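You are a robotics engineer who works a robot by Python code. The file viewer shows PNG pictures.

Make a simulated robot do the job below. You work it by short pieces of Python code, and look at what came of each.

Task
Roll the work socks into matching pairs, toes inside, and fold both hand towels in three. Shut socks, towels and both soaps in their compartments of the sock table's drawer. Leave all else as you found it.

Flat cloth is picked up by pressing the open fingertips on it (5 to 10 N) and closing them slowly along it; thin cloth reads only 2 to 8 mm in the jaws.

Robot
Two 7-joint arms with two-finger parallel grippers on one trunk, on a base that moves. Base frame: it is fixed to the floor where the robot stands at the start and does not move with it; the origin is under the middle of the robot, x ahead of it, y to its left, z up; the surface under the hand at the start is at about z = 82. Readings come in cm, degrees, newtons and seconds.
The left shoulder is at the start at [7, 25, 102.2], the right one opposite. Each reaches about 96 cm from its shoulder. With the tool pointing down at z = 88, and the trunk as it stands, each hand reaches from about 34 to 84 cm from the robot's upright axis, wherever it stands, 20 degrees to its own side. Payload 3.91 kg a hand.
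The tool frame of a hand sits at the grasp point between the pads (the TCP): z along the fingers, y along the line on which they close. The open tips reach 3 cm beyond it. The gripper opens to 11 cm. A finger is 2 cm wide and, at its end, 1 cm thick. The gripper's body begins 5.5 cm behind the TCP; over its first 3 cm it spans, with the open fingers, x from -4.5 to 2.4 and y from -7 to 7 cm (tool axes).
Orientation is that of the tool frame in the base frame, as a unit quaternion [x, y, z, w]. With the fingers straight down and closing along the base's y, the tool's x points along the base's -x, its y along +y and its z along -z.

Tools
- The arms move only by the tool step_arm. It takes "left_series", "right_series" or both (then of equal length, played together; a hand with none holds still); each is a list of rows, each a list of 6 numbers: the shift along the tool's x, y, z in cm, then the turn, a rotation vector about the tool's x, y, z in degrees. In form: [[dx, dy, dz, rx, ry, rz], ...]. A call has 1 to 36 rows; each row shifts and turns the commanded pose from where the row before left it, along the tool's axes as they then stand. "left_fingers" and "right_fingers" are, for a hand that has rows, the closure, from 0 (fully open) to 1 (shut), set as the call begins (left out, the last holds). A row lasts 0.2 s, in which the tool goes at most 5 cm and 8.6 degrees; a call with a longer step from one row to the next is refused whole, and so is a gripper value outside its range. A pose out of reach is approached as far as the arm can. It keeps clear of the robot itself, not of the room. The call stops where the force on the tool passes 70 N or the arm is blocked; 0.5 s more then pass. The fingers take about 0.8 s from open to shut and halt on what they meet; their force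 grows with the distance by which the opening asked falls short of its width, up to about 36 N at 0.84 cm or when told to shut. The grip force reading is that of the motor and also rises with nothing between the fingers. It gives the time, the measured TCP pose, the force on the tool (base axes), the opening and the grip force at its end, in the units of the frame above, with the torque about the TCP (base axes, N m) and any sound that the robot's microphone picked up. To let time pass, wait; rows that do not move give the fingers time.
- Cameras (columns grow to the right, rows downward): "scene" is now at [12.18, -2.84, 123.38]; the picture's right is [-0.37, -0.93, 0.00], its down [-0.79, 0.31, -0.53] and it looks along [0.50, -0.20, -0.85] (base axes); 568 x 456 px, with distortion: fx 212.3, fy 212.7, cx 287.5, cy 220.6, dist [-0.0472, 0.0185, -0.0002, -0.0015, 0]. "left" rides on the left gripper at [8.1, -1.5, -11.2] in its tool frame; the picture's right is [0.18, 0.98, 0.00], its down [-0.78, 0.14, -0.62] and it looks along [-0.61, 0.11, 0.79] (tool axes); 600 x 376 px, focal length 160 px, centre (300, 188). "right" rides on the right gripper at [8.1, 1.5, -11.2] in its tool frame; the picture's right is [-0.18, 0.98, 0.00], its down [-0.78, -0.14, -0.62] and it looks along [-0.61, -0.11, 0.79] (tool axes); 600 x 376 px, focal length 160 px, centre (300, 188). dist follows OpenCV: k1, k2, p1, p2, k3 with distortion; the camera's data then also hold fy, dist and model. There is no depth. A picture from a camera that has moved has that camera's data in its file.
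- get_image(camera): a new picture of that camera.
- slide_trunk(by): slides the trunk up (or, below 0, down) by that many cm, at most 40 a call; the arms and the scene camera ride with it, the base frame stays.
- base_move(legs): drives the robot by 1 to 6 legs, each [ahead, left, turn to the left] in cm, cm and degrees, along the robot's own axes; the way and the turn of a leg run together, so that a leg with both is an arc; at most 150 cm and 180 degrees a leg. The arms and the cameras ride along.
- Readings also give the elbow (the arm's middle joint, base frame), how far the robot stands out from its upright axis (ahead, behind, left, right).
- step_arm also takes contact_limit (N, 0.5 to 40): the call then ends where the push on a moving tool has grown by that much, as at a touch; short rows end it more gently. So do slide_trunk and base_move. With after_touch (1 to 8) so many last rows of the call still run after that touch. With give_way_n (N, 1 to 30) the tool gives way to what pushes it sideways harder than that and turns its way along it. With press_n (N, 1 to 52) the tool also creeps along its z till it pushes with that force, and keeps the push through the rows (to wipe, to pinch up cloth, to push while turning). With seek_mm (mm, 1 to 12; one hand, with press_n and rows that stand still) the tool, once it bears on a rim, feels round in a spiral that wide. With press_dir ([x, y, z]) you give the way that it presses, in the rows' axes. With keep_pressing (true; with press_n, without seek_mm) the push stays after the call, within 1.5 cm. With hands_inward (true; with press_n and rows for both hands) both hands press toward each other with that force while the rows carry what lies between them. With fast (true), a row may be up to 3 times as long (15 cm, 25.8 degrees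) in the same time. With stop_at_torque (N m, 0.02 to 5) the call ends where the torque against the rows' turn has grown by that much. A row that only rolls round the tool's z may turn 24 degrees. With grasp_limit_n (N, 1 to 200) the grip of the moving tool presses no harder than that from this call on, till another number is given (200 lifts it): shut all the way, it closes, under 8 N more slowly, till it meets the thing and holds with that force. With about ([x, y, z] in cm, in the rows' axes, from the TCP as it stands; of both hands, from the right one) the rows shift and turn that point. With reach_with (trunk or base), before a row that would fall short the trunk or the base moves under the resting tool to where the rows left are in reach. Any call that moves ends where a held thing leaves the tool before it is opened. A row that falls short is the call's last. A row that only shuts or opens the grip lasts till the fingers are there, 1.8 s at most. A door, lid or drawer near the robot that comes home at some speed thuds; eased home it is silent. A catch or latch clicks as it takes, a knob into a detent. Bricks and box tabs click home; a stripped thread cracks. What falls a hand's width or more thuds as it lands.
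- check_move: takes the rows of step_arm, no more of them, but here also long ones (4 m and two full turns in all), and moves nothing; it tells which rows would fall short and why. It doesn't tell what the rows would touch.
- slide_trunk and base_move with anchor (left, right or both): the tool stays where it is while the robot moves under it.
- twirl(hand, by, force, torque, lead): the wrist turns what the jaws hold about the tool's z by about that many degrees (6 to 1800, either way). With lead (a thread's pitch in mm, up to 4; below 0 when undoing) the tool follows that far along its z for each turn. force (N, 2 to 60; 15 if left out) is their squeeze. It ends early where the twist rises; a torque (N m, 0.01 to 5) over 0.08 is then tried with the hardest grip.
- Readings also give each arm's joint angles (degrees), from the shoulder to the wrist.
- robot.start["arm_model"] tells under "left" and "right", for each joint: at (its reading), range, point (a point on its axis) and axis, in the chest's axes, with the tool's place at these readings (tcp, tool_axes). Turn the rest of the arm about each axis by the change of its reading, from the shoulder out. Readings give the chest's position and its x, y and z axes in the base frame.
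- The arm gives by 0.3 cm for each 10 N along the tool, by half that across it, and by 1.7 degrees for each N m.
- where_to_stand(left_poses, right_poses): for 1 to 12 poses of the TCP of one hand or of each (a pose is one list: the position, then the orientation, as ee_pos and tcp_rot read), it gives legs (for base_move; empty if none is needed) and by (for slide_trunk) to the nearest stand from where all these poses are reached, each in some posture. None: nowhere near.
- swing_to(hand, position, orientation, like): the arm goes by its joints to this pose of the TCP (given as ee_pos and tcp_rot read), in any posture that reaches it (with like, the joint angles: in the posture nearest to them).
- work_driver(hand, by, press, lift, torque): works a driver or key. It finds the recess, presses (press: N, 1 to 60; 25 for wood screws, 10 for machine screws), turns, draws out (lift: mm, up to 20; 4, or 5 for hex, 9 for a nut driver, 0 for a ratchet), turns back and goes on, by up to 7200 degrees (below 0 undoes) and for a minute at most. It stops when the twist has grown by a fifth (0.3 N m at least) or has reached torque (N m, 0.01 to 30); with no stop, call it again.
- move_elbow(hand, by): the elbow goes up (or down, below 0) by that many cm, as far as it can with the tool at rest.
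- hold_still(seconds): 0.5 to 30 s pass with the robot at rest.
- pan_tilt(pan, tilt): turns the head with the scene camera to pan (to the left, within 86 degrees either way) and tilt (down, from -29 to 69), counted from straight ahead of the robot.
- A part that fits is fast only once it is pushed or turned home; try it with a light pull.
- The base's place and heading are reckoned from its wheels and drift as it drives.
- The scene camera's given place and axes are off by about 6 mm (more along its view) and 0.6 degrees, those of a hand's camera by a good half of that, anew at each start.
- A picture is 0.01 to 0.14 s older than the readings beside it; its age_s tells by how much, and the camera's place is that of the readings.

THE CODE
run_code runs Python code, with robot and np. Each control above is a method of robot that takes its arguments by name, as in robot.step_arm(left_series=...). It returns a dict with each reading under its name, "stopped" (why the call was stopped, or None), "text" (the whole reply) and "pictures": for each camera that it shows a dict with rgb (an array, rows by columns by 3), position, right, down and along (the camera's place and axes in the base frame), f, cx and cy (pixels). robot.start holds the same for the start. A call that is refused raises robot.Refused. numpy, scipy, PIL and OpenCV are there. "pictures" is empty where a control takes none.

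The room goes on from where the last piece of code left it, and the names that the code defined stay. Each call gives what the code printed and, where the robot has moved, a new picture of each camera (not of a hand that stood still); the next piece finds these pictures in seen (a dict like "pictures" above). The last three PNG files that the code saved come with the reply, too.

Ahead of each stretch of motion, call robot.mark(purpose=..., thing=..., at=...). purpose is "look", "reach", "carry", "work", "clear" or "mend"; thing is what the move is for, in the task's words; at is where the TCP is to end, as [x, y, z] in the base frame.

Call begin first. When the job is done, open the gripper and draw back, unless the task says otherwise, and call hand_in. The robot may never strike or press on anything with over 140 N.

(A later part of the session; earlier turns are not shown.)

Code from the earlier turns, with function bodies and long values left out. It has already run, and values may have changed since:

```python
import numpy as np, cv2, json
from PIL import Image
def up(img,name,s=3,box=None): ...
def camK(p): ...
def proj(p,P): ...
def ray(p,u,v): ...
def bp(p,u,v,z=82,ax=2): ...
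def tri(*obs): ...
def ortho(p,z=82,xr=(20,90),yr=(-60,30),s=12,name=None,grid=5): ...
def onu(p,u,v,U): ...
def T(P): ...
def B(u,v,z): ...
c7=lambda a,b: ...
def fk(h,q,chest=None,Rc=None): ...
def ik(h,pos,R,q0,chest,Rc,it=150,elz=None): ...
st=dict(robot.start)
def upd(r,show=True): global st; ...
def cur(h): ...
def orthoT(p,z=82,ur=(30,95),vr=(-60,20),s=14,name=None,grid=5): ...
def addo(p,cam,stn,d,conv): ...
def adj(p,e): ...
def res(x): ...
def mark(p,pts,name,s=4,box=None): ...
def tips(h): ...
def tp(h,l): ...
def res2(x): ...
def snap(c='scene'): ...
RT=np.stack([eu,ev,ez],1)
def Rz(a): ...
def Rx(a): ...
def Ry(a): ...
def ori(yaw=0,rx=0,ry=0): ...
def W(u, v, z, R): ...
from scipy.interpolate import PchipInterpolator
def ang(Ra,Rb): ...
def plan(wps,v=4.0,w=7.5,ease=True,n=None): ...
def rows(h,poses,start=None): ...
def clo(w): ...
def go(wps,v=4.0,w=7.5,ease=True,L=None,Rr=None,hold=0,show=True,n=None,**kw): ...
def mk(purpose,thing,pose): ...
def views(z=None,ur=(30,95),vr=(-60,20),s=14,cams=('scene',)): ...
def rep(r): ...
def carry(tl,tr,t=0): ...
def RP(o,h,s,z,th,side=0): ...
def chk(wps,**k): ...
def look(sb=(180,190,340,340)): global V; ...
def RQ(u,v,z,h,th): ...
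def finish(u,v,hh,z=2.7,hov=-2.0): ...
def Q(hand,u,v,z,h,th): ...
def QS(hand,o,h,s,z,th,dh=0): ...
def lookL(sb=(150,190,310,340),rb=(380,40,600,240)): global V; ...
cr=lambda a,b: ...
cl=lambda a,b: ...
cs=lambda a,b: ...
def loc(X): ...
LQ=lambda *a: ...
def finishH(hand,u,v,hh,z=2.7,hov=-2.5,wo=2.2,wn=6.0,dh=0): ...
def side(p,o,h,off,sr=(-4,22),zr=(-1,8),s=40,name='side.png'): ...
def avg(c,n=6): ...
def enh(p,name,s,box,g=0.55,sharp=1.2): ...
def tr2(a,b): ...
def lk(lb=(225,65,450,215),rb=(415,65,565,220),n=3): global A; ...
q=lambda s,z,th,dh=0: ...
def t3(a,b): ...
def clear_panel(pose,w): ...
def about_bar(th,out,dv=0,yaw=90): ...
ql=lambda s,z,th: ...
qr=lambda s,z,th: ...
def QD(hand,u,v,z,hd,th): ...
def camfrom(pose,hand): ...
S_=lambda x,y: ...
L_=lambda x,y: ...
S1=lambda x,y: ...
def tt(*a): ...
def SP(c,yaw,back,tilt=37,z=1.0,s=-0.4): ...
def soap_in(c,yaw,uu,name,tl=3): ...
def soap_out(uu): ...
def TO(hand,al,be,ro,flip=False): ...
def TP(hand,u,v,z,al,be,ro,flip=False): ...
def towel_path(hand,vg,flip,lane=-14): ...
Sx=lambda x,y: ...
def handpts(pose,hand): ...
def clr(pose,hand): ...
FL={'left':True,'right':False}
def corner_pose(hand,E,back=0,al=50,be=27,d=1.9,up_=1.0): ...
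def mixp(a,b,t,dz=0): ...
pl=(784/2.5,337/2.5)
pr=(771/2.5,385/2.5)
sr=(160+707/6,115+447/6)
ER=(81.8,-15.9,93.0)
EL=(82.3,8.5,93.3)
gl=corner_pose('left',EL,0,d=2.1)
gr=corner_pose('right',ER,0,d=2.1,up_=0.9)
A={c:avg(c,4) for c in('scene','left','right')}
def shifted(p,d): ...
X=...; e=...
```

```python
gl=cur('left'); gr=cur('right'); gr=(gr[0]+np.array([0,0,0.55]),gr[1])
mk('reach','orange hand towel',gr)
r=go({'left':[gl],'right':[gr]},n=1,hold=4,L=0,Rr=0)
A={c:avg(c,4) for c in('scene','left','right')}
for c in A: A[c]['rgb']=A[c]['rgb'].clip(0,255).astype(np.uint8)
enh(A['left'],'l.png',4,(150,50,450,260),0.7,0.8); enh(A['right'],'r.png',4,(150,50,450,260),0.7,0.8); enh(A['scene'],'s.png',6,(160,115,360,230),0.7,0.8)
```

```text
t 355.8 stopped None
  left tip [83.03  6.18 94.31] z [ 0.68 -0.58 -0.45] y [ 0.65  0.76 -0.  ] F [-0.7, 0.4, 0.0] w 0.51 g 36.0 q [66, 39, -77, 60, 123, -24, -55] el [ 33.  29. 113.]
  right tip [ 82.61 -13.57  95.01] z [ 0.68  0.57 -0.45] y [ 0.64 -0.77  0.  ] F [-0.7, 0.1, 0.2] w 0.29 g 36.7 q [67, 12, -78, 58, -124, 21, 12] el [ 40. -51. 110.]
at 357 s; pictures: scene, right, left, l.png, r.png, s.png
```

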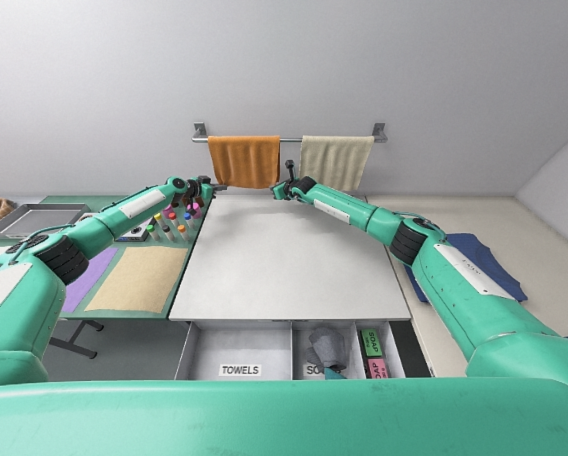

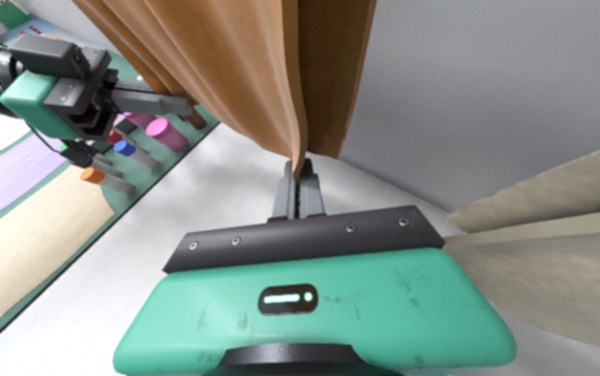

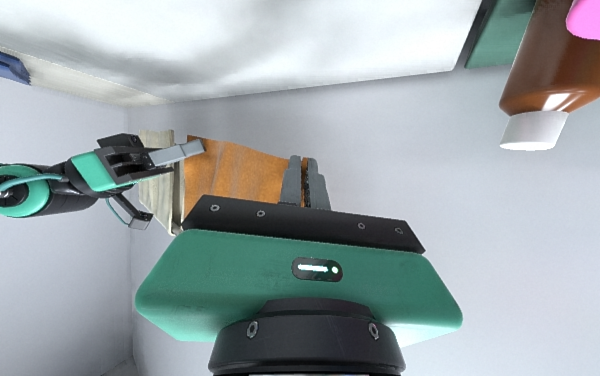

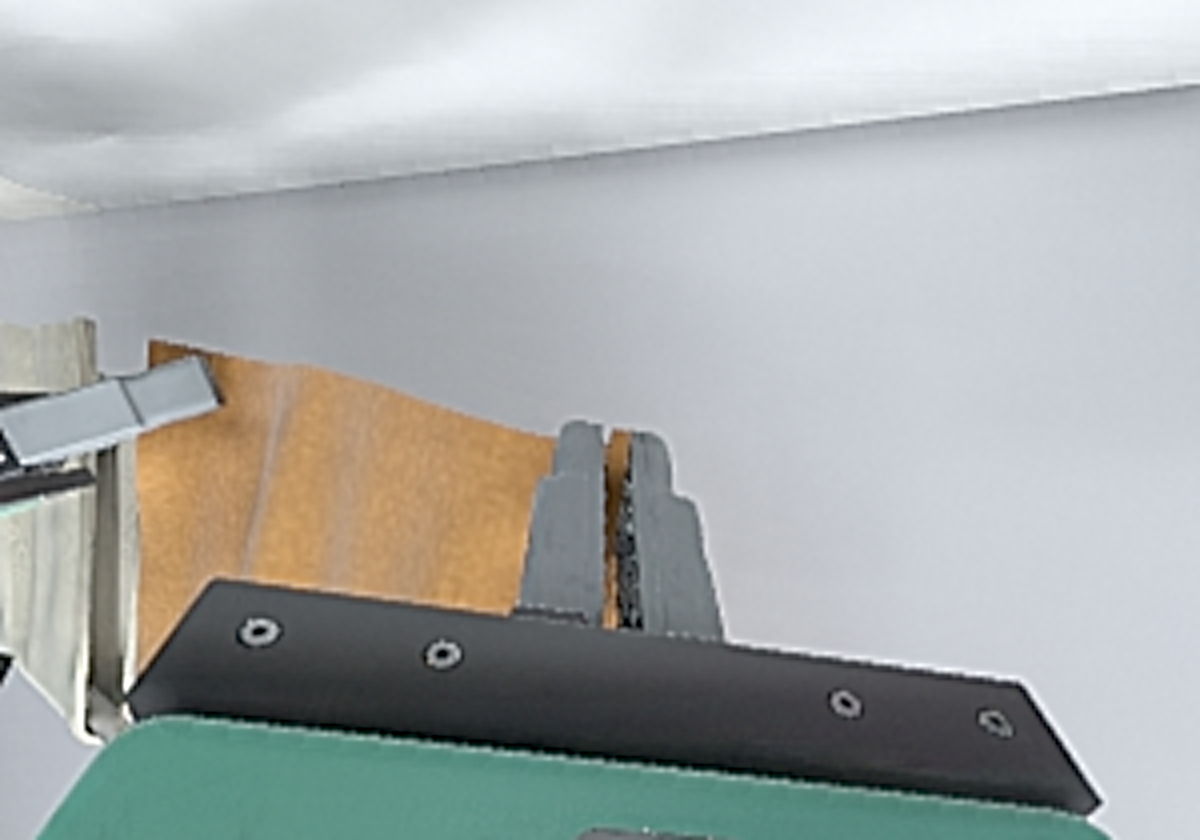

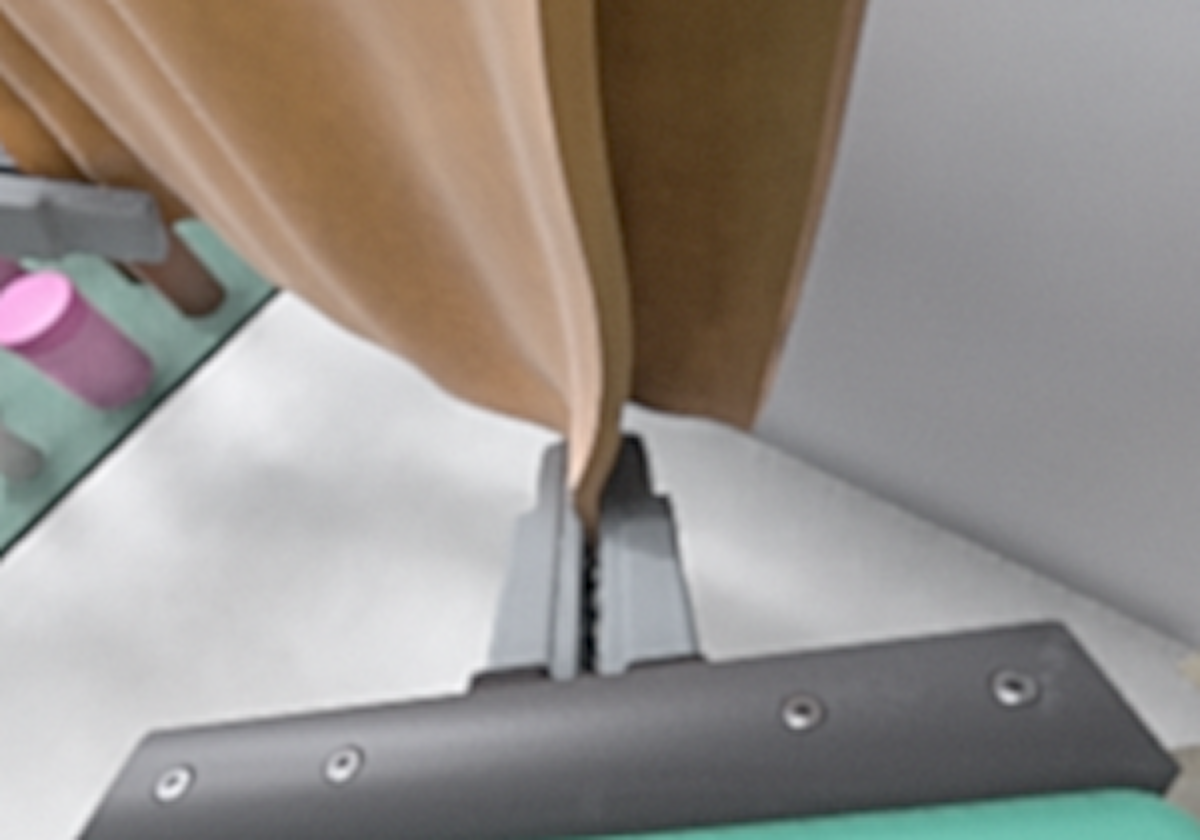

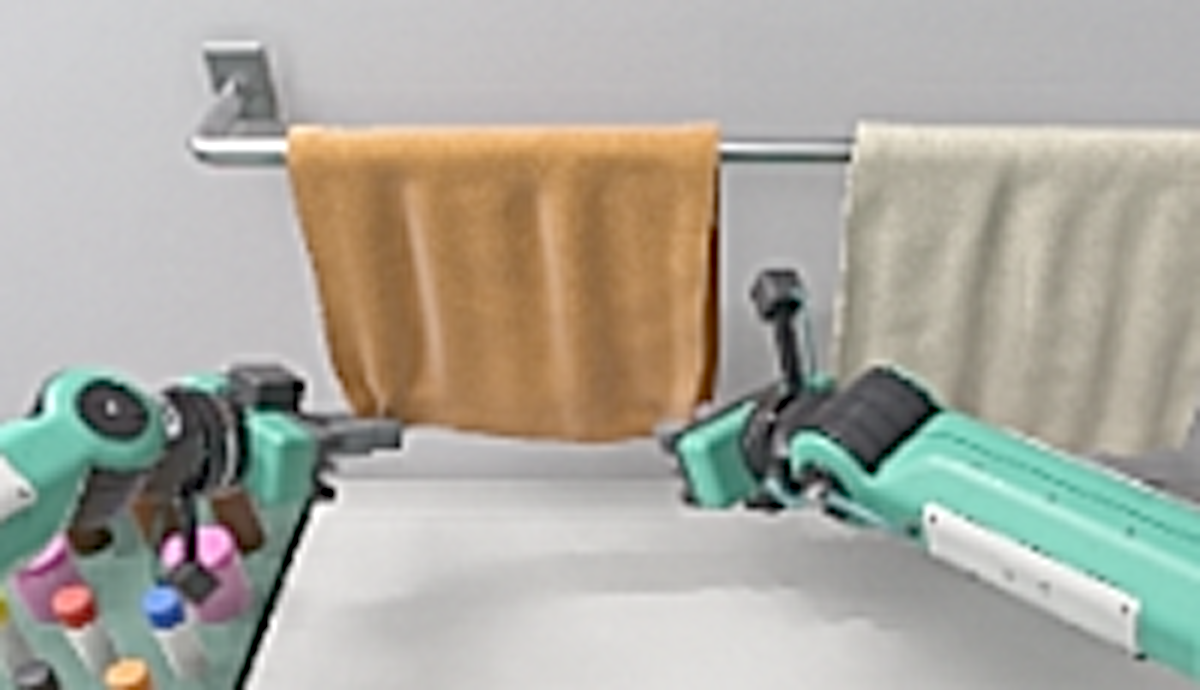

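```python
import time
def simchain(paths,pars,Tend,N=33,Lc=46.0,dt=4e-4,rec=()):
    # paths: list of functions t->(u,z); pars: list of (c,mu_rail,mu_tab,dq,dl)
    S=[(i,j) for i in range(len(paths)) for j in range(len(pars))]; M=len(S)
    P=np.array([pars[j] for i,j in S]); c,mr,mt,dq,dl=[P[:,k][:,None] for k in range(5)]
    l=Lc/(N-1); g=981.; C=np.array([83.,114.2]); Rr=1.5
    s=np.arange(N)*l; X=np.zeros((N,2)); s0=114.2-94.3
    for i,si in enumerate(s):
        if si<s0: X[i]=(C[0]-Rr,94.3+si)
        elif si<s0+np.pi*Rr: a=(si-s0)/Rr; X[i]=C+Rr*np.array([-np.cos(a),np.sin(a)])
        else: X[i]=(C[0]+Rr,114.2-(si-s0-np.pi*Rr))
    X=np.repeat(X[None],M,0); V=np.zeros_like(X); k=8e5; kb=c**3*g/l/l**3; kc=3e5
    ts=np.arange(0,Tend,dt); H=np.array([p(ts) for p in paths])[[i for i,j in S]]; out=[]; rec=[int(t/dt) for t in rec]
    for n,t in enumerate(ts):
        F=np.zeros_like(X); F[:,:,1]=-g
        d=X[:,1:]-X[:,:-1]; L=np.linalg.norm(d,axis=2); e=d/L[...,None]
        f=(k*(L-l)+150*((V[:,1:]-V[:,:-1])*e).sum(2))[...,None]*e; F[:,:-1]+=f; F[:,1:]-=f
        b=(X[:,:-2]-2*X[:,1:-1]+X[:,2:])*kb[...,None]+(V[:,:-2]-2*V[:,1:-1]+V[:,2:])*8; F[:,:-2]-=b; F[:,1:-1]+=2*b; F[:,2:]-=b
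        tn=np.concatenate([e[:,:1],(e[:,1:]+e[:,:-1])/2,e[:,-1:]],1); nn=np.stack([-tn[...,1],tn[...,0]],2); vn=(V*nn).sum(2)
        F-=(dq*vn*np.abs(vn))[...,None]*nn+dl[...,None]*V
        a=np.clip(((C-X[:,:-1])*e).sum(2)/L,0,1); Pn=X[:,:-1]+a[...,None]*d-C; r=np.linalg.norm(Pn,axis=2); nr=Pn/r[...,None]
        Vm=V[:,:-1]*(1-a[...,None])+V[:,1:]*a[...,None]; fn=np.maximum(kc*(Rr-r)-100*(Vm*nr).sum(2),0)*(r<Rr); tr=np.stack([-nr[...,1],nr[...,0]],2); vt=(Vm*tr).sum(2)
        fc=fn[...,None]*nr-(np.clip(vt*1500,-mr*fn,mr*fn))[...,None]*tr; F[:,:-1]+=fc*(1-a[...,None]); F[:,1:]+=fc*a[...,None]
        pen=82-X[...,1]; fn=np.maximum(kc*pen-600*V[...,1],0)*(pen>0)*(X[...,0]>33); F[...,1]+=fn; F[...,0]-=np.clip(V[...,0]*1500,-mt*fn,mt*fn)
        pen=X[...,0]-93; F[...,0]-=kc*np.maximum(pen,0)
        V+=F*dt; X+=V*dt; X[:,0]=H[:,n]; V[:,0]=(H[:,min(n+1,len(ts)-1)]-H[:,n])/dt
        if n in rec: out.append(X.copy())
    return X.reshape(len(paths),len(pars),N,2),[o.reshape(len(paths),len(pars),N,2) for o in out]
def mkpath(pts,v=18):
    pts=np.array(pts,float); t=np.r_[0,np.cumsum(np.linalg.norm(np.diff(pts,axis=0),axis=1))]/v+0.3; I=PchipInterpolator(t,pts)
    return lambda ts: I(np.clip(ts,t[0],t[-1]))
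PP=[[(81.5,94.3),(70,100),(56,106),(46,107),(38,104)],
    [(81.5,94.3),(70,92),(56,90),(46,89),(34,88)],
    [(81.5,94.3),(70,96),(56,97),(46,97),(36,97)],
    [(81.5,94.3),(70,102),(58,112),(48,115),(38,115)],
    [(81.5,94.3),(70,108),(62,125),(58,138),(58,152)]]
pars=[(c,mr,0.4,dq,dl) for c in(1.2,2.2) for mr in(0.3,0.7) for dq,dl in((0,0.3),(0.018,0.3),(0,3))]
t0=time.time(); X,O=simchain([mkpath(p) for p in PP],pars,5.0,rec=np.arange(1.5,5,0.1)); print(time.time()-t0)
def drawsim(X,O,name):
    a,b=X.shape[:2]; s=2.0; w_,h_=130,160; im=np.full((a*h_,b*w_,3),255,np.uint8)
    for i in range(a):
        for j in range(b):
            f=lambda P:np.c_[(P[:,0]-28)*s+j*w_,(158-P[:,1])*s+i*h_].astype(np.int32)
            for o in O: cv2.polylines(im,[f(o[i,j])],False,(200,200,230),1)
            P=X[i,j].copy(); P[:,1]+=np.maximum(np.arange(len(P))-10,0)*0.12
            cv2.polylines(im,[f(P)],False,(255,0,0),1)
    Image.fromarray(im).save(name)
drawsim(X,O,'sim.png')
for i in range(len(PP)): print(i,[(int(X[i,j,-1,0]),int(X[i,j,:,0].max())) for j in range(len(pars))])
```

```text
13.579978466033936
0 [(54, 54), (52, 58), (59, 63), (49, 54), (53, 58), (59, 62), (51, 56), (48, 57), (55, 61), (44, 51), (56, 59), (54, 60)]
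1 [(53, 58), (50, 61), (54, 63), (56, 66), (53, 64), (57, 67), (45, 61), (44, 60), (51, 64), (48, 62), (57, 67), (54, 65)]
2 [(69, 69), (49, 60), (58, 64), (55, 63), (58, 66), (62, 68), (49, 60), (47, 60), (50, 61), (49, 60), (51, 61), (55, 64)]
3 [(49, 49), (46, 46), (47, 49), (45, 45), (17, 38), (46, 46), (28, 39), (48, 48), (51, 51), (50, 54), (45, 45), (46, 46)]
4 [(52, 58), (55, 58), (58, 59), (66, 66), (63, 63), (60, 60), (47, 58), (54, 58), (58, 59), (63, 63), (62, 62), (60, 60)]
at 357 s; pictures: sim.png
```

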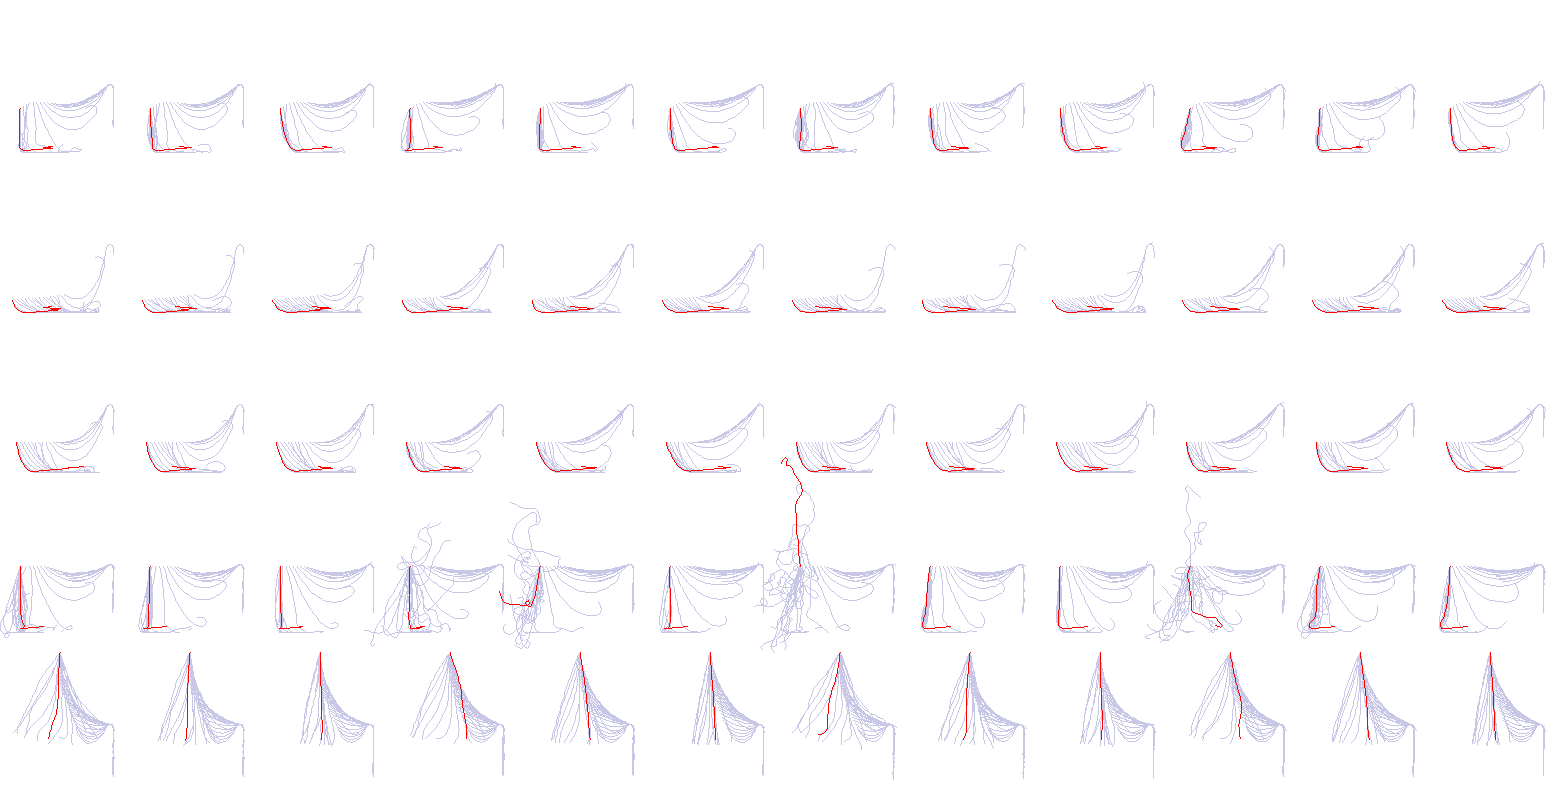

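```python
def both(u,z,al,be,ro,lane,half=10.3):
    return {h:TP(h,u,lane+(half if h=='left' else -half),z,al,be,ro,FL[h]) for h in('left','right')}
def seq(l): return {h:[p[h] for p in l] for h in('left','right')}
def tpath(l0,lane,half=10.3):
    return [both(73,101,42,22,35,l0,half-0.15),both(62,114,32,14,80,l0,half),both(54,128,24,6,120,(l0+lane)/2,half),both(49,139,20,2,150,lane,half),
            both(60,135,22,2,175,lane,half),both(68,128,24,4,180,lane,half),both(54,113,20,10,165,lane,half),both(39,98,16,20,165,lane,half),both(47,93,16,32,205,lane,half),both(53,85,16,42,232,lane,half)]
for lane in(-5,-14):
    p=tpath(-3.7,lane); c=chk(seq(p),v=4.8,w=8.4)
    print([clr(q['left'],'left') for q in p]); print([clr(q['right'],'right') for q in p])
```

```text
61 rows: right hand would fall short: row 36 (row 36: the arm would meet the robot's body; short by 2.1 cm and 5.0 degrees; another posture of the arm reaches the last pose; with reach_with the robot looks for a place from which the rows are in reach)
[(9.5, 15.7, 72.9), (20.8, 26.6, 61.6), (35.7, 39.3, 56.3), (48.6, 51.5, 53.5), (42.4, 48.7, 64.0), (35.1, 42.3, 71.6), (24.1, 27.7, 58.6), (22.4, 14.4, 44.5), (14.4, 11.0, 52.6), (7.4, 3.3, 61.3)]
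[(39.1, 16.9, 73.3), (48.1, 27.1, 64.5), (56.3, 39.7, 57.2), (65.8, 47.1, 53.5), (60.9, 43.2, 64.0), (56.0, 36.9, 71.6), (51.5, 22.9, 58.6), (51.5, 10.6, 44.5), (46.4, 10.3, 52.6), (40.0, 3.8, 56.9)]
61 rows: every row is in reach
[(9.5, 15.7, 72.9), (20.8, 26.6, 61.6), (36.9, 39.3, 56.3), (50.0, 51.5, 53.5), (43.2, 48.7, 64.0), (35.9, 42.3, 71.6), (26.9, 27.7, 58.6), (25.9, 14.4, 44.5), (18.4, 11.0, 52.6), (12.7, 3.3, 61.3)]
[(39.1, 16.9, 73.3), (48.1, 27.1, 64.5), (59.9, 39.7, 57.2), (72.0, 47.1, 53.5), (68.1, 43.2, 64.0), (62.9, 36.9, 71.6), (59.2, 22.9, 58.6), (59.4, 10.6, 44.5), (54.5, 10.3, 52.6), (48.5, 3.8, 56.9)]
at 357 s; pictures: scene
```

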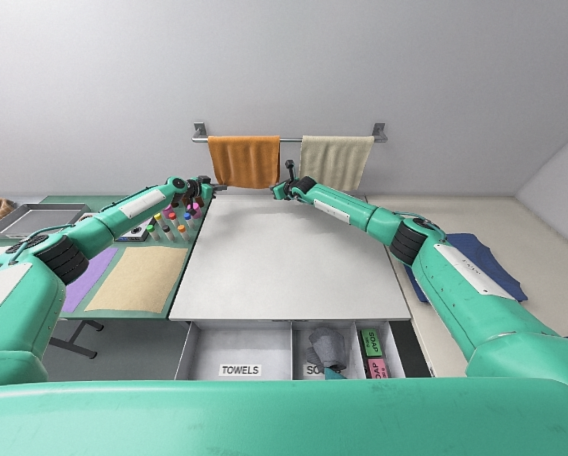

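```python
p=[both(73,101,42,22,35,-3.7,10.15),both(62,114,32,14,80,-4,10.3),both(54,128,24,6,120,-5.5,10.3),both(49,139,20,2,150,-8,10.3)]
mk('carry','orange hand towel',p[-1]['right'])
r=go(seq(p),v=3.6,w=7.5)
def look3(n=4):
    global A
    A={c:avg(c,n) for c in('scene','left','right')}
    for c in A: A[c]['rgb']=A[c]['rgb'].clip(0,255).astype(np.uint8)
```

```text
t 363.0 stopped None
  left tip [ 48.88   2.01 138.86] z [ 0.34 -0.94 -0.04] y [-0.82 -0.28 -0.51] F [-0.3, -1.4, -0.5] w 0.42 g 35.9 q [95, 77, -72, 117, 155, -35, 100] el [ 14.  44. 127.]
  right tip [ 48.81 -18.43 139.4 ] z [ 0.34  0.94 -0.03] y [-0.82  0.28 -0.5 ] F [-1.0, 1.7, 0.0] w 0.29 g 35.6 q [59, 17, -20, 122, -107, 67, 156] el [ 37. -55. 107.]
at 363 s; pictures: scene, right, left
```

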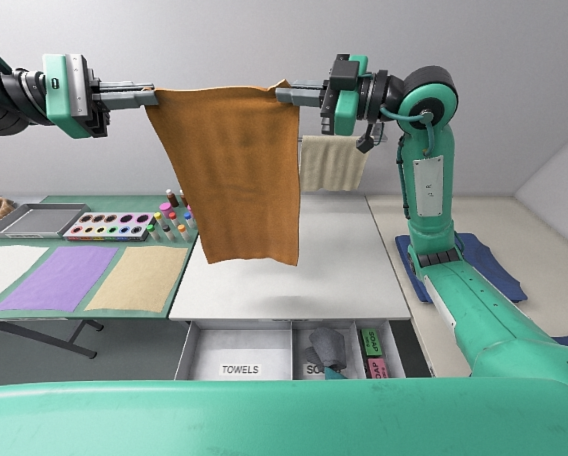

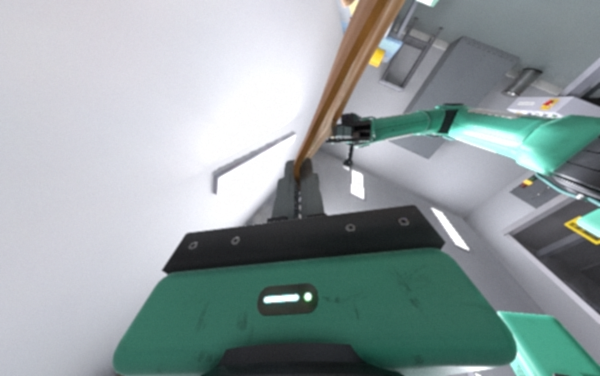

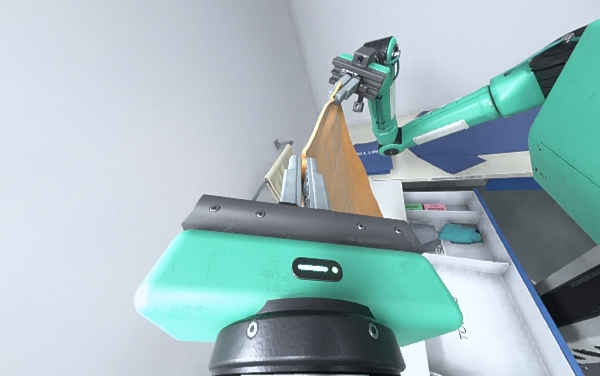

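```python
look3()
enh(A['scene'],'s.png',4,(110,50,350,290),0.7,0.8)
for nm,px in(('BL',(208.5,264)),('BR',(296.5,266)),('TL',(146,106)),('TR',(299,106)),('topmid',(220,88))):
    print(nm,T(onu(A['scene'],*px,48.5)).round(1))
```

```text
BL [48.5  6.2 88.1]
BR [ 48.5 -23.2  86.7]
TL [ 48.5   4.3 136.8]
TR [ 48.5 -21.8 136.7]
topmid [ 48.5  -8.9 139.4]
at 366 s; pictures: s.png
```

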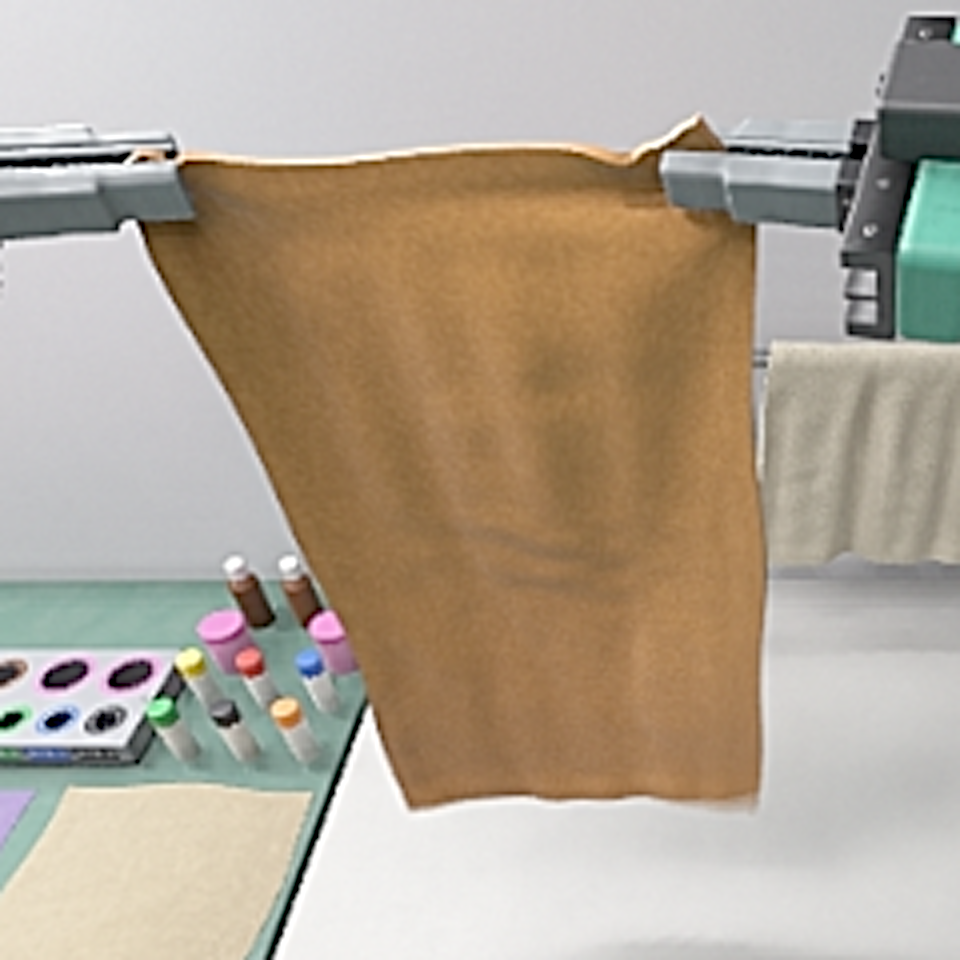

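```python
for i in range(3):
    p=snap('scene'); im=p['rgb'].astype(int); m=((im[...,0]-im[...,2])>55)&(im[...,0]>im[...,1]+20); m[:,:200]=False; m[300:]=False; m[:,305:]=False
    ys=[np.nonzero(m[:,x])[0].max() for x in(215,230,250,270,290)]; print(ys)
look3()
enh(A['scene'],'s.png',6,(180,200,340,320),0.7,0.8); enh(A['left'],'l.png',4,(240,60,460,260),0.7,0.8); enh(A['right'],'r.png',4,(240,0,460,200),0.7,0.8)
```

```text
[np.int64(253), np.int64(251), np.int64(251), np.int64(249), np.int64(249)]
[np.int64(253), np.int64(251), np.int64(251), np.int64(249), np.int64(249)]
[np.int64(253), np.int64(251), np.int64(251), np.int64(249), np.int64(249)]
at 368 s; pictures: s.png, l.png, r.png
```

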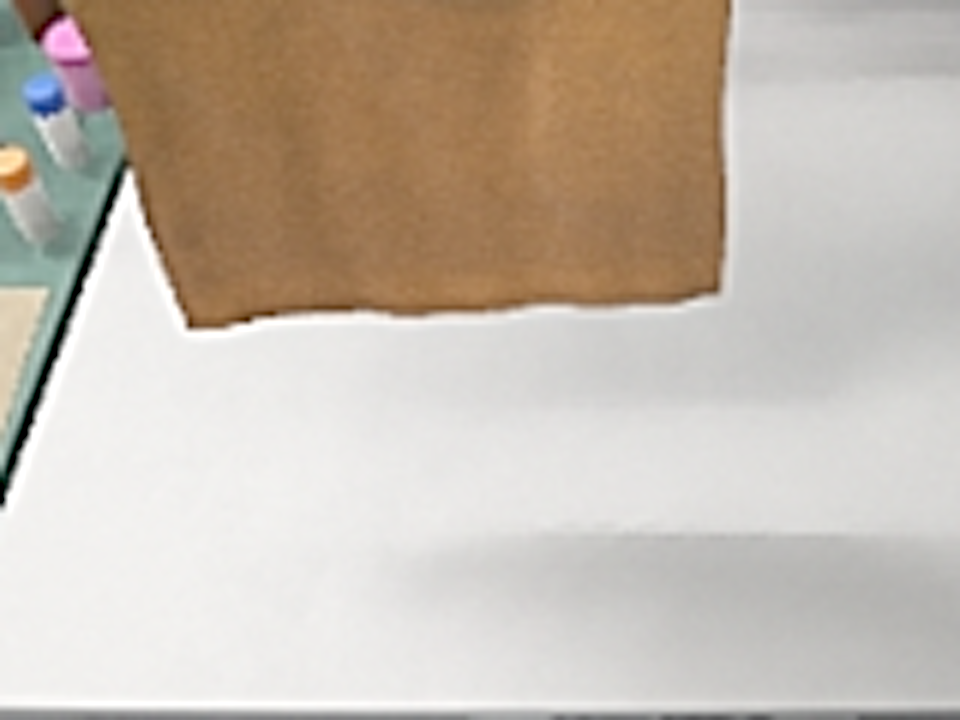

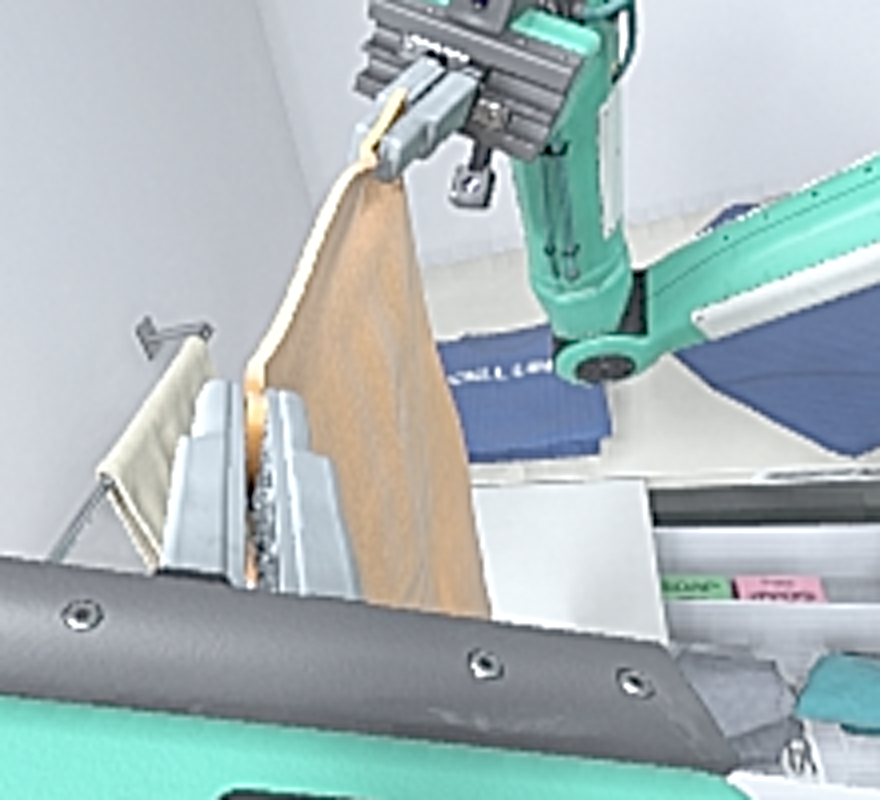

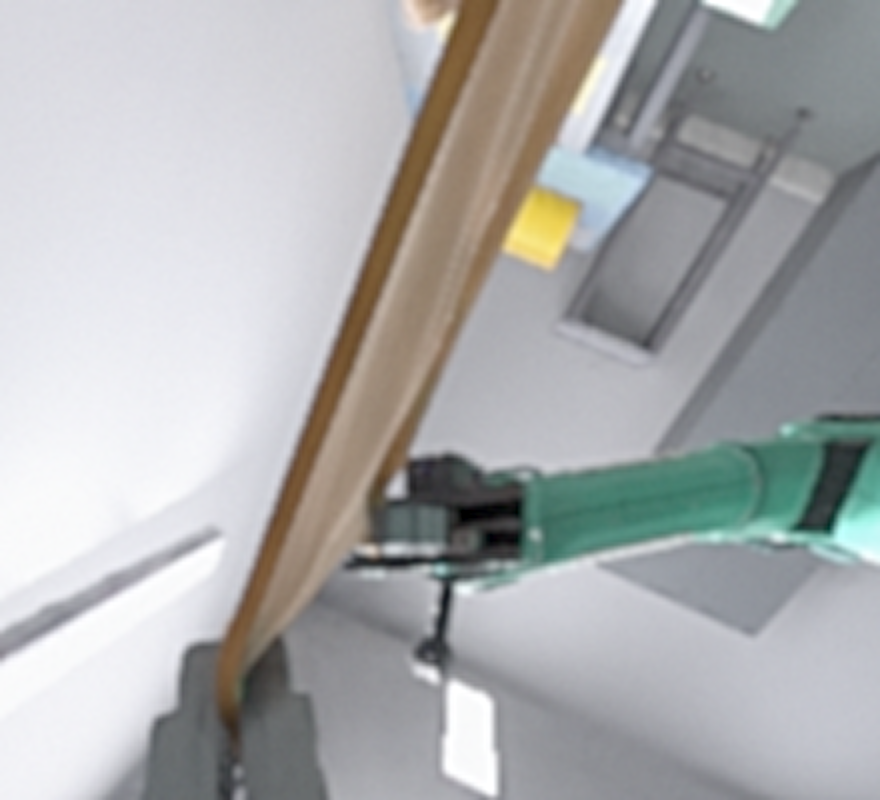

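```python
for nm,bl,br in(('368',(211.0,254.3),(299.7,248.6)),('366',(110+411/4-.4,50+810/4-.4),(110+758/4-.4,50+808/4-.4)),('363',(208.5,264),(296.5,266))):
  for U in(44,46,48,50,52):
    a,b=T(onu(A['scene'],*bl,U)),T(onu(A['scene'],*br,U)); print(nm,U,a.round(1),b.round(1),np.linalg.norm(a-b).round(1),np.hypot(U-49,139.4-a[2]).round(1),np.hypot(U-49,139.4-b[2]).round(1))
print(T(A['scene']['position']))
```

```text
368 44 [ 44.    1.3 100. ] [ 44.  -23.3 102.5] 24.7 39.7 37.3
368 46 [46.   2.5 97.2] [ 46.  -23.5  99.8] 26.1 42.3 39.7
368 48 [48.   3.7 94.4] [ 48.  -23.7  97.1] 27.5 45.0 42.3
368 50 [50.   4.9 91.5] [ 50.  -24.   94.4] 29.0 47.9 45.0
368 52 [52.   6.1 88.7] [ 52.  -24.2  91.7] 30.4 50.8 47.8
366 44 [ 44.    0.6 101. ] [ 44.  -23.2 101.1] 23.8 38.7 38.6
366 46 [46.   1.8 98.3] [ 46.  -23.4  98.3] 25.2 41.2 41.2
366 48 [48.   3.  95.5] [ 48.  -23.6  95.6] 26.6 43.9 43.8
366 50 [50.   4.1 92.8] [ 50.  -23.9  92.8] 28.0 46.7 46.6
366 52 [52.   5.3 90. ] [ 52.  -24.1  90. ] 29.3 49.5 49.4
363 44 [44.   3.3 95.1] [ 44.  -22.7  93.8] 26.0 44.6 45.9
363 46 [46.   4.6 92. ] [ 46.  -22.9  90.6] 27.5 47.5 48.9
363 48 [48.   5.9 88.9] [ 48.  -23.1  87.4] 29.1 50.5 52.0
363 50 [50.   7.2 85.8] [ 50.  -23.3  84.3] 30.6 53.6 55.1
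363 52 [52.   8.5 82.7] [ 52.  -23.5  81.1] 32.1 56.8 58.4
[  9.48566913 -19.31430132 148.73669872]
at 368 s; pictures: none, as the robot has not moved
```

```python
ln=-14
p=[both(61,135,22,2,165,-11.5),both(72.5,128,26,4,172,ln),both(66.5,123.5,24,6,168,ln),both(54,111,20,10,160,ln),both(41.5,98.5,16,20,160,ln)]
p2=[both(47,93,16,32,205,ln),both(53,85,16,42,232,ln)]
c=chk(seq(p+p2),v=4.8,w=8.4)
if 'every row' in c['text']:
    mk('carry','orange hand towel',p[-1]['right'])
    r=go(seq(p),v=2.8,w=7.5)
    look3(); enh(A['scene'],'s.png',4,(130,150,400,340),0.7,0.8)
```

```text
32 rows: every row is in reach
t 374.3 stopped None
  left tip [41.38 -4.08 98.59] z [ 0.26 -0.9  -0.34] y [-0.93 -0.15 -0.32] F [-0.4, -2.0, 0.2] w 0.42 g 35.8 q [39, 72, -67, 126, 130, -21, 87] el [ 13.  44. 115.]
  right tip [ 41.61 -24.25  98.96] z [ 0.27  0.9  -0.33] y [-0.93  0.16 -0.32] F [-0.8, 2.3, -0.1] w 0.29 g 35.8 q [6, 32, -21, 128, -104, 57, 122] el [  9. -65.  91.]
at 375 s; pictures: scene, right, left, s.png
```

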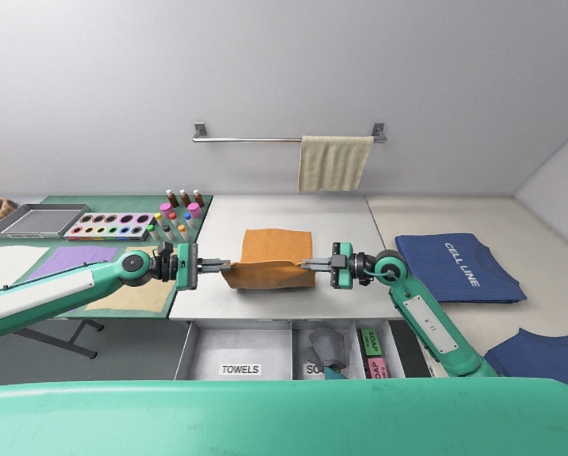

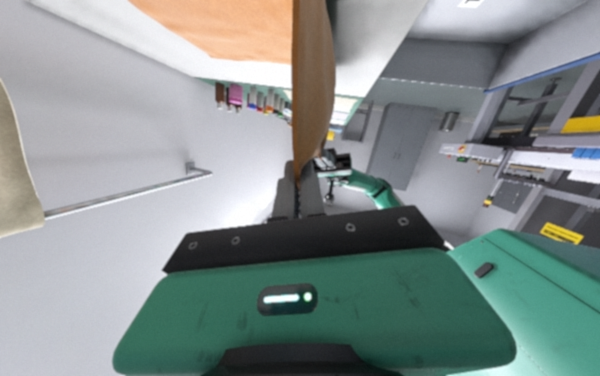

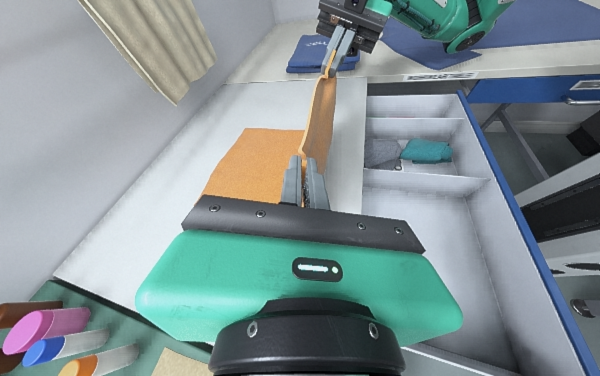

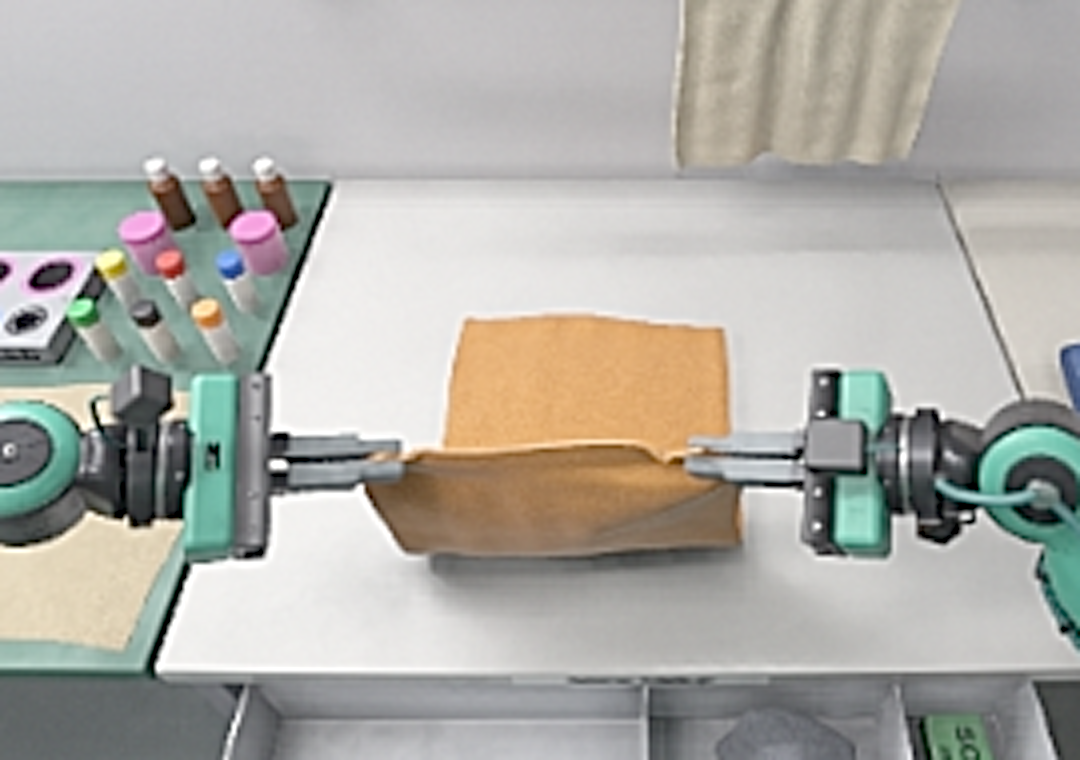

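```python
S=A['scene']; f=lambda x,y:(130+x/4-.5,150+y/4-.5)
for nm,px,z in(('BL',f(466,320),82.1),('Bmid',f(580,314),82.1),('BR',f(724,329),82.1),('bendL',f(407,553),83),('bendM',f(580,556),83),('bendR',f(741,542),83),('sideL',f(445,445),82.1),('sideR',f(731,430),82.1)):
    print(nm,T(bp(S,*px,z)).round(1))
print('left cam BR',T(bp(A['left'],245,128,82.1)).round(1), T(bp(A['left'],303,130,82.1)).round(1))
enh(A['left'],'l.png',5,(180,20,400,220),0.7,0.8); enh(A['right'],'r.png',4,(100,0,400,200),0.7,0.8)
```

```text
BL [69.4 -2.9 82.1]
Bmid [ 70.1 -14.9  82.1]
BR [ 67.9 -30.1  82.1]
bendL [42.6 -1.4 83. ]
bendM [ 42.2 -15.8  83. ]
bendR [ 43.3 -29.3  83. ]
sideL [53.8 -2.9 82.1]
sideR [ 55.3 -29.6  82.1]
left cam BR [ 67.8 -30.1  82.1] [ 49.2 -29.7  82.1]
at 375 s; pictures: l.png, r.png
```

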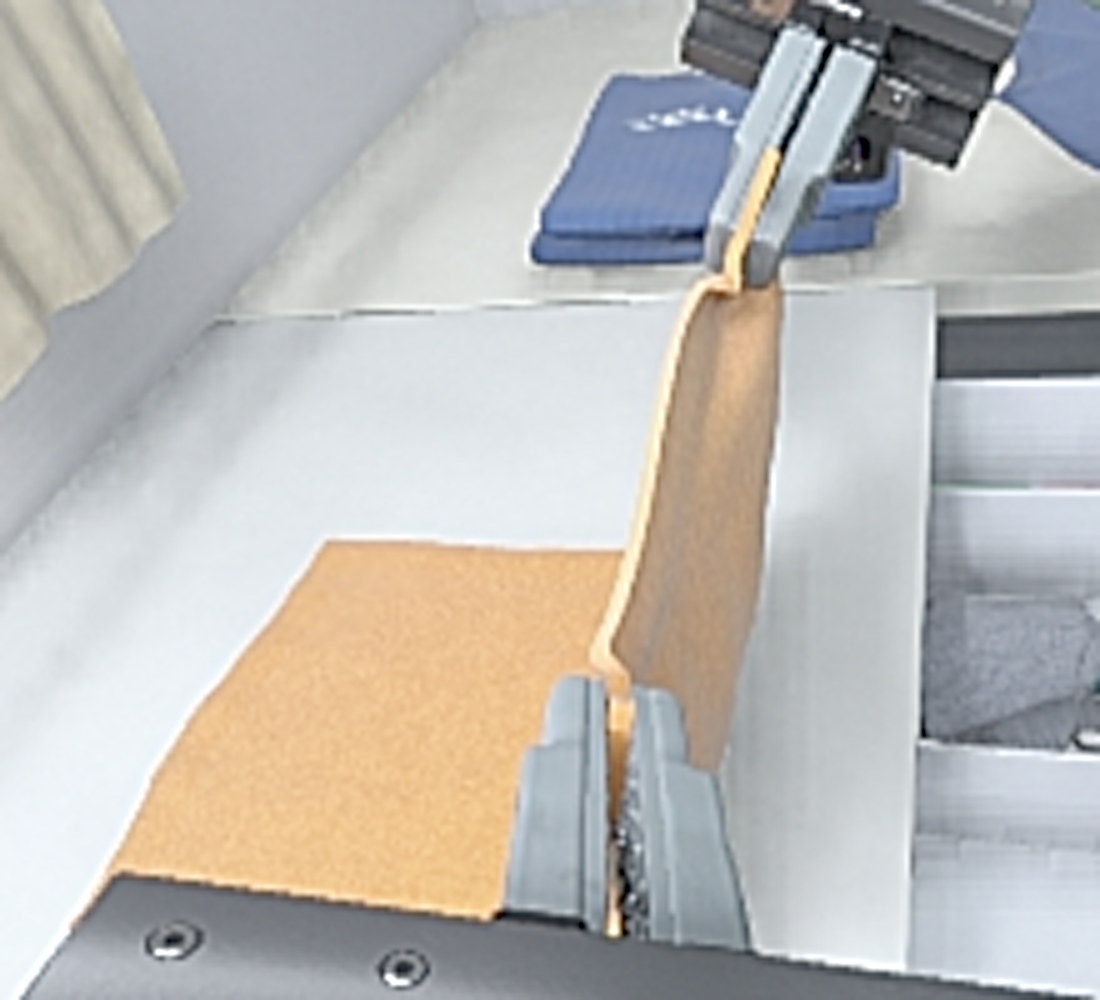

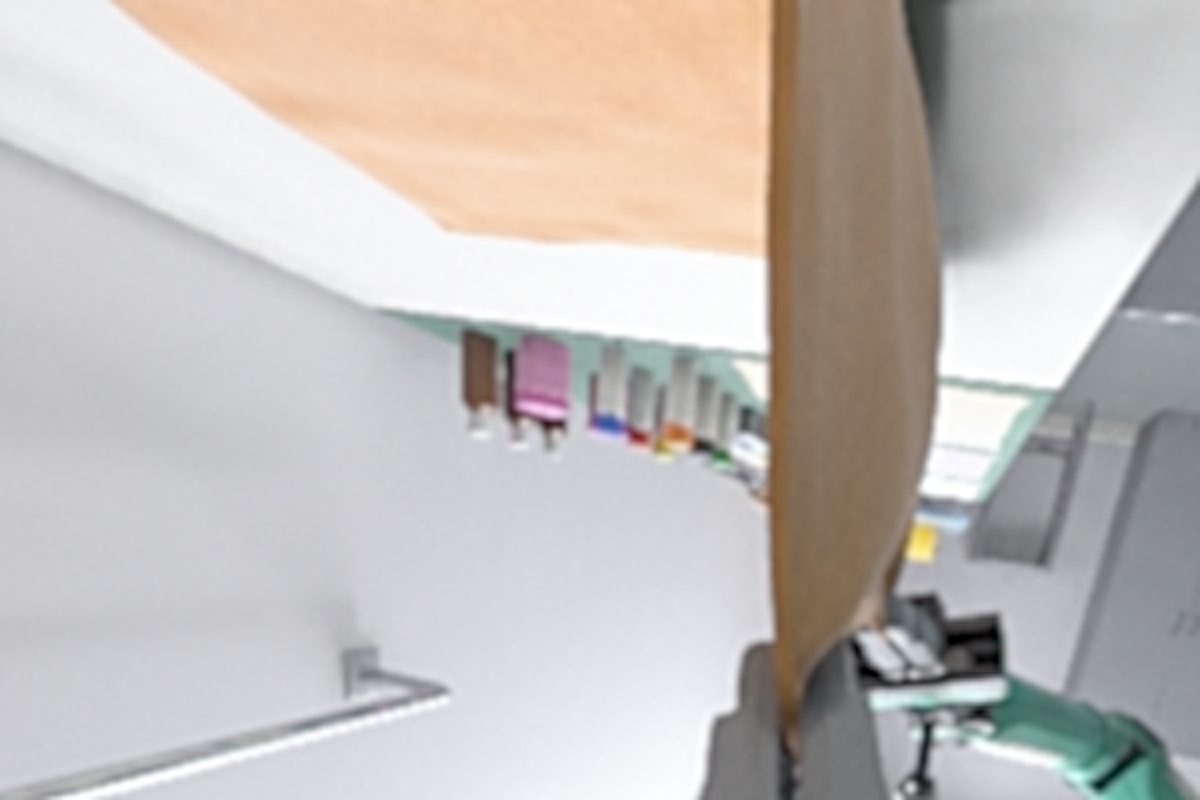

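```python
def two(uL,vL,uR,vR,z,al,be,ro):
    return {'left':TP('left',uL,vL,z,al,be,ro,FL['left']),'right':TP('right',uR,vR,z,al,be,ro,FL['right'])}
p=[two(43.3,-4.9,42.3,-25.2,95.3,16,24,180),two(47.6,-5.4,46,-25.7,92.2,16,30,205),two(51.3,-5.6,49.3,-25.9,88.3,16,35,226),two(53.4,-5.6,51.3,-26.0,84.8,16,39,240)]
print([clr(q[h],h) for q in p[-2:] for h in q])
c=chk(seq(p),v=2.2)
if 'every row' in c['text']:
    mk('work','orange hand towel',p[-1]['right'])
    r=go(seq(p),v=2.2,w=7.5)
    look3(); enh(A['scene'],'s.png',6,(190,200,370,320),0.7,0.8)
```

```text
[(15.2, 5.5, 58.9), (53.2, 6.0, 53.7), (13.8, 2.3, 61.7), (50.9, 2.8, 54.5)]
13 rows: every row is in reach
t 378.5 stopped None
  left tip [53.39 -5.47 84.69] z [ 0.21 -0.75 -0.63] y [-0.33 -0.66  0.67] F [-0.7, -1.0, -0.1] w 0.42 g 35.9 q [77, 51, -113, 100, 131, -17, 172] el [ 29.  36. 118.]
  right tip [ 51.37 -25.91  85.31] z [ 0.21  0.74 -0.63] y [-0.34  0.66  0.67] F [-0.5, 1.4, 0.3] w 0.29 g 36.0 q [10, -9, 5, 104, -140, 99, 172] el [ 12. -38.  87.]
at 379 s; pictures: scene, right, left, s.png
```

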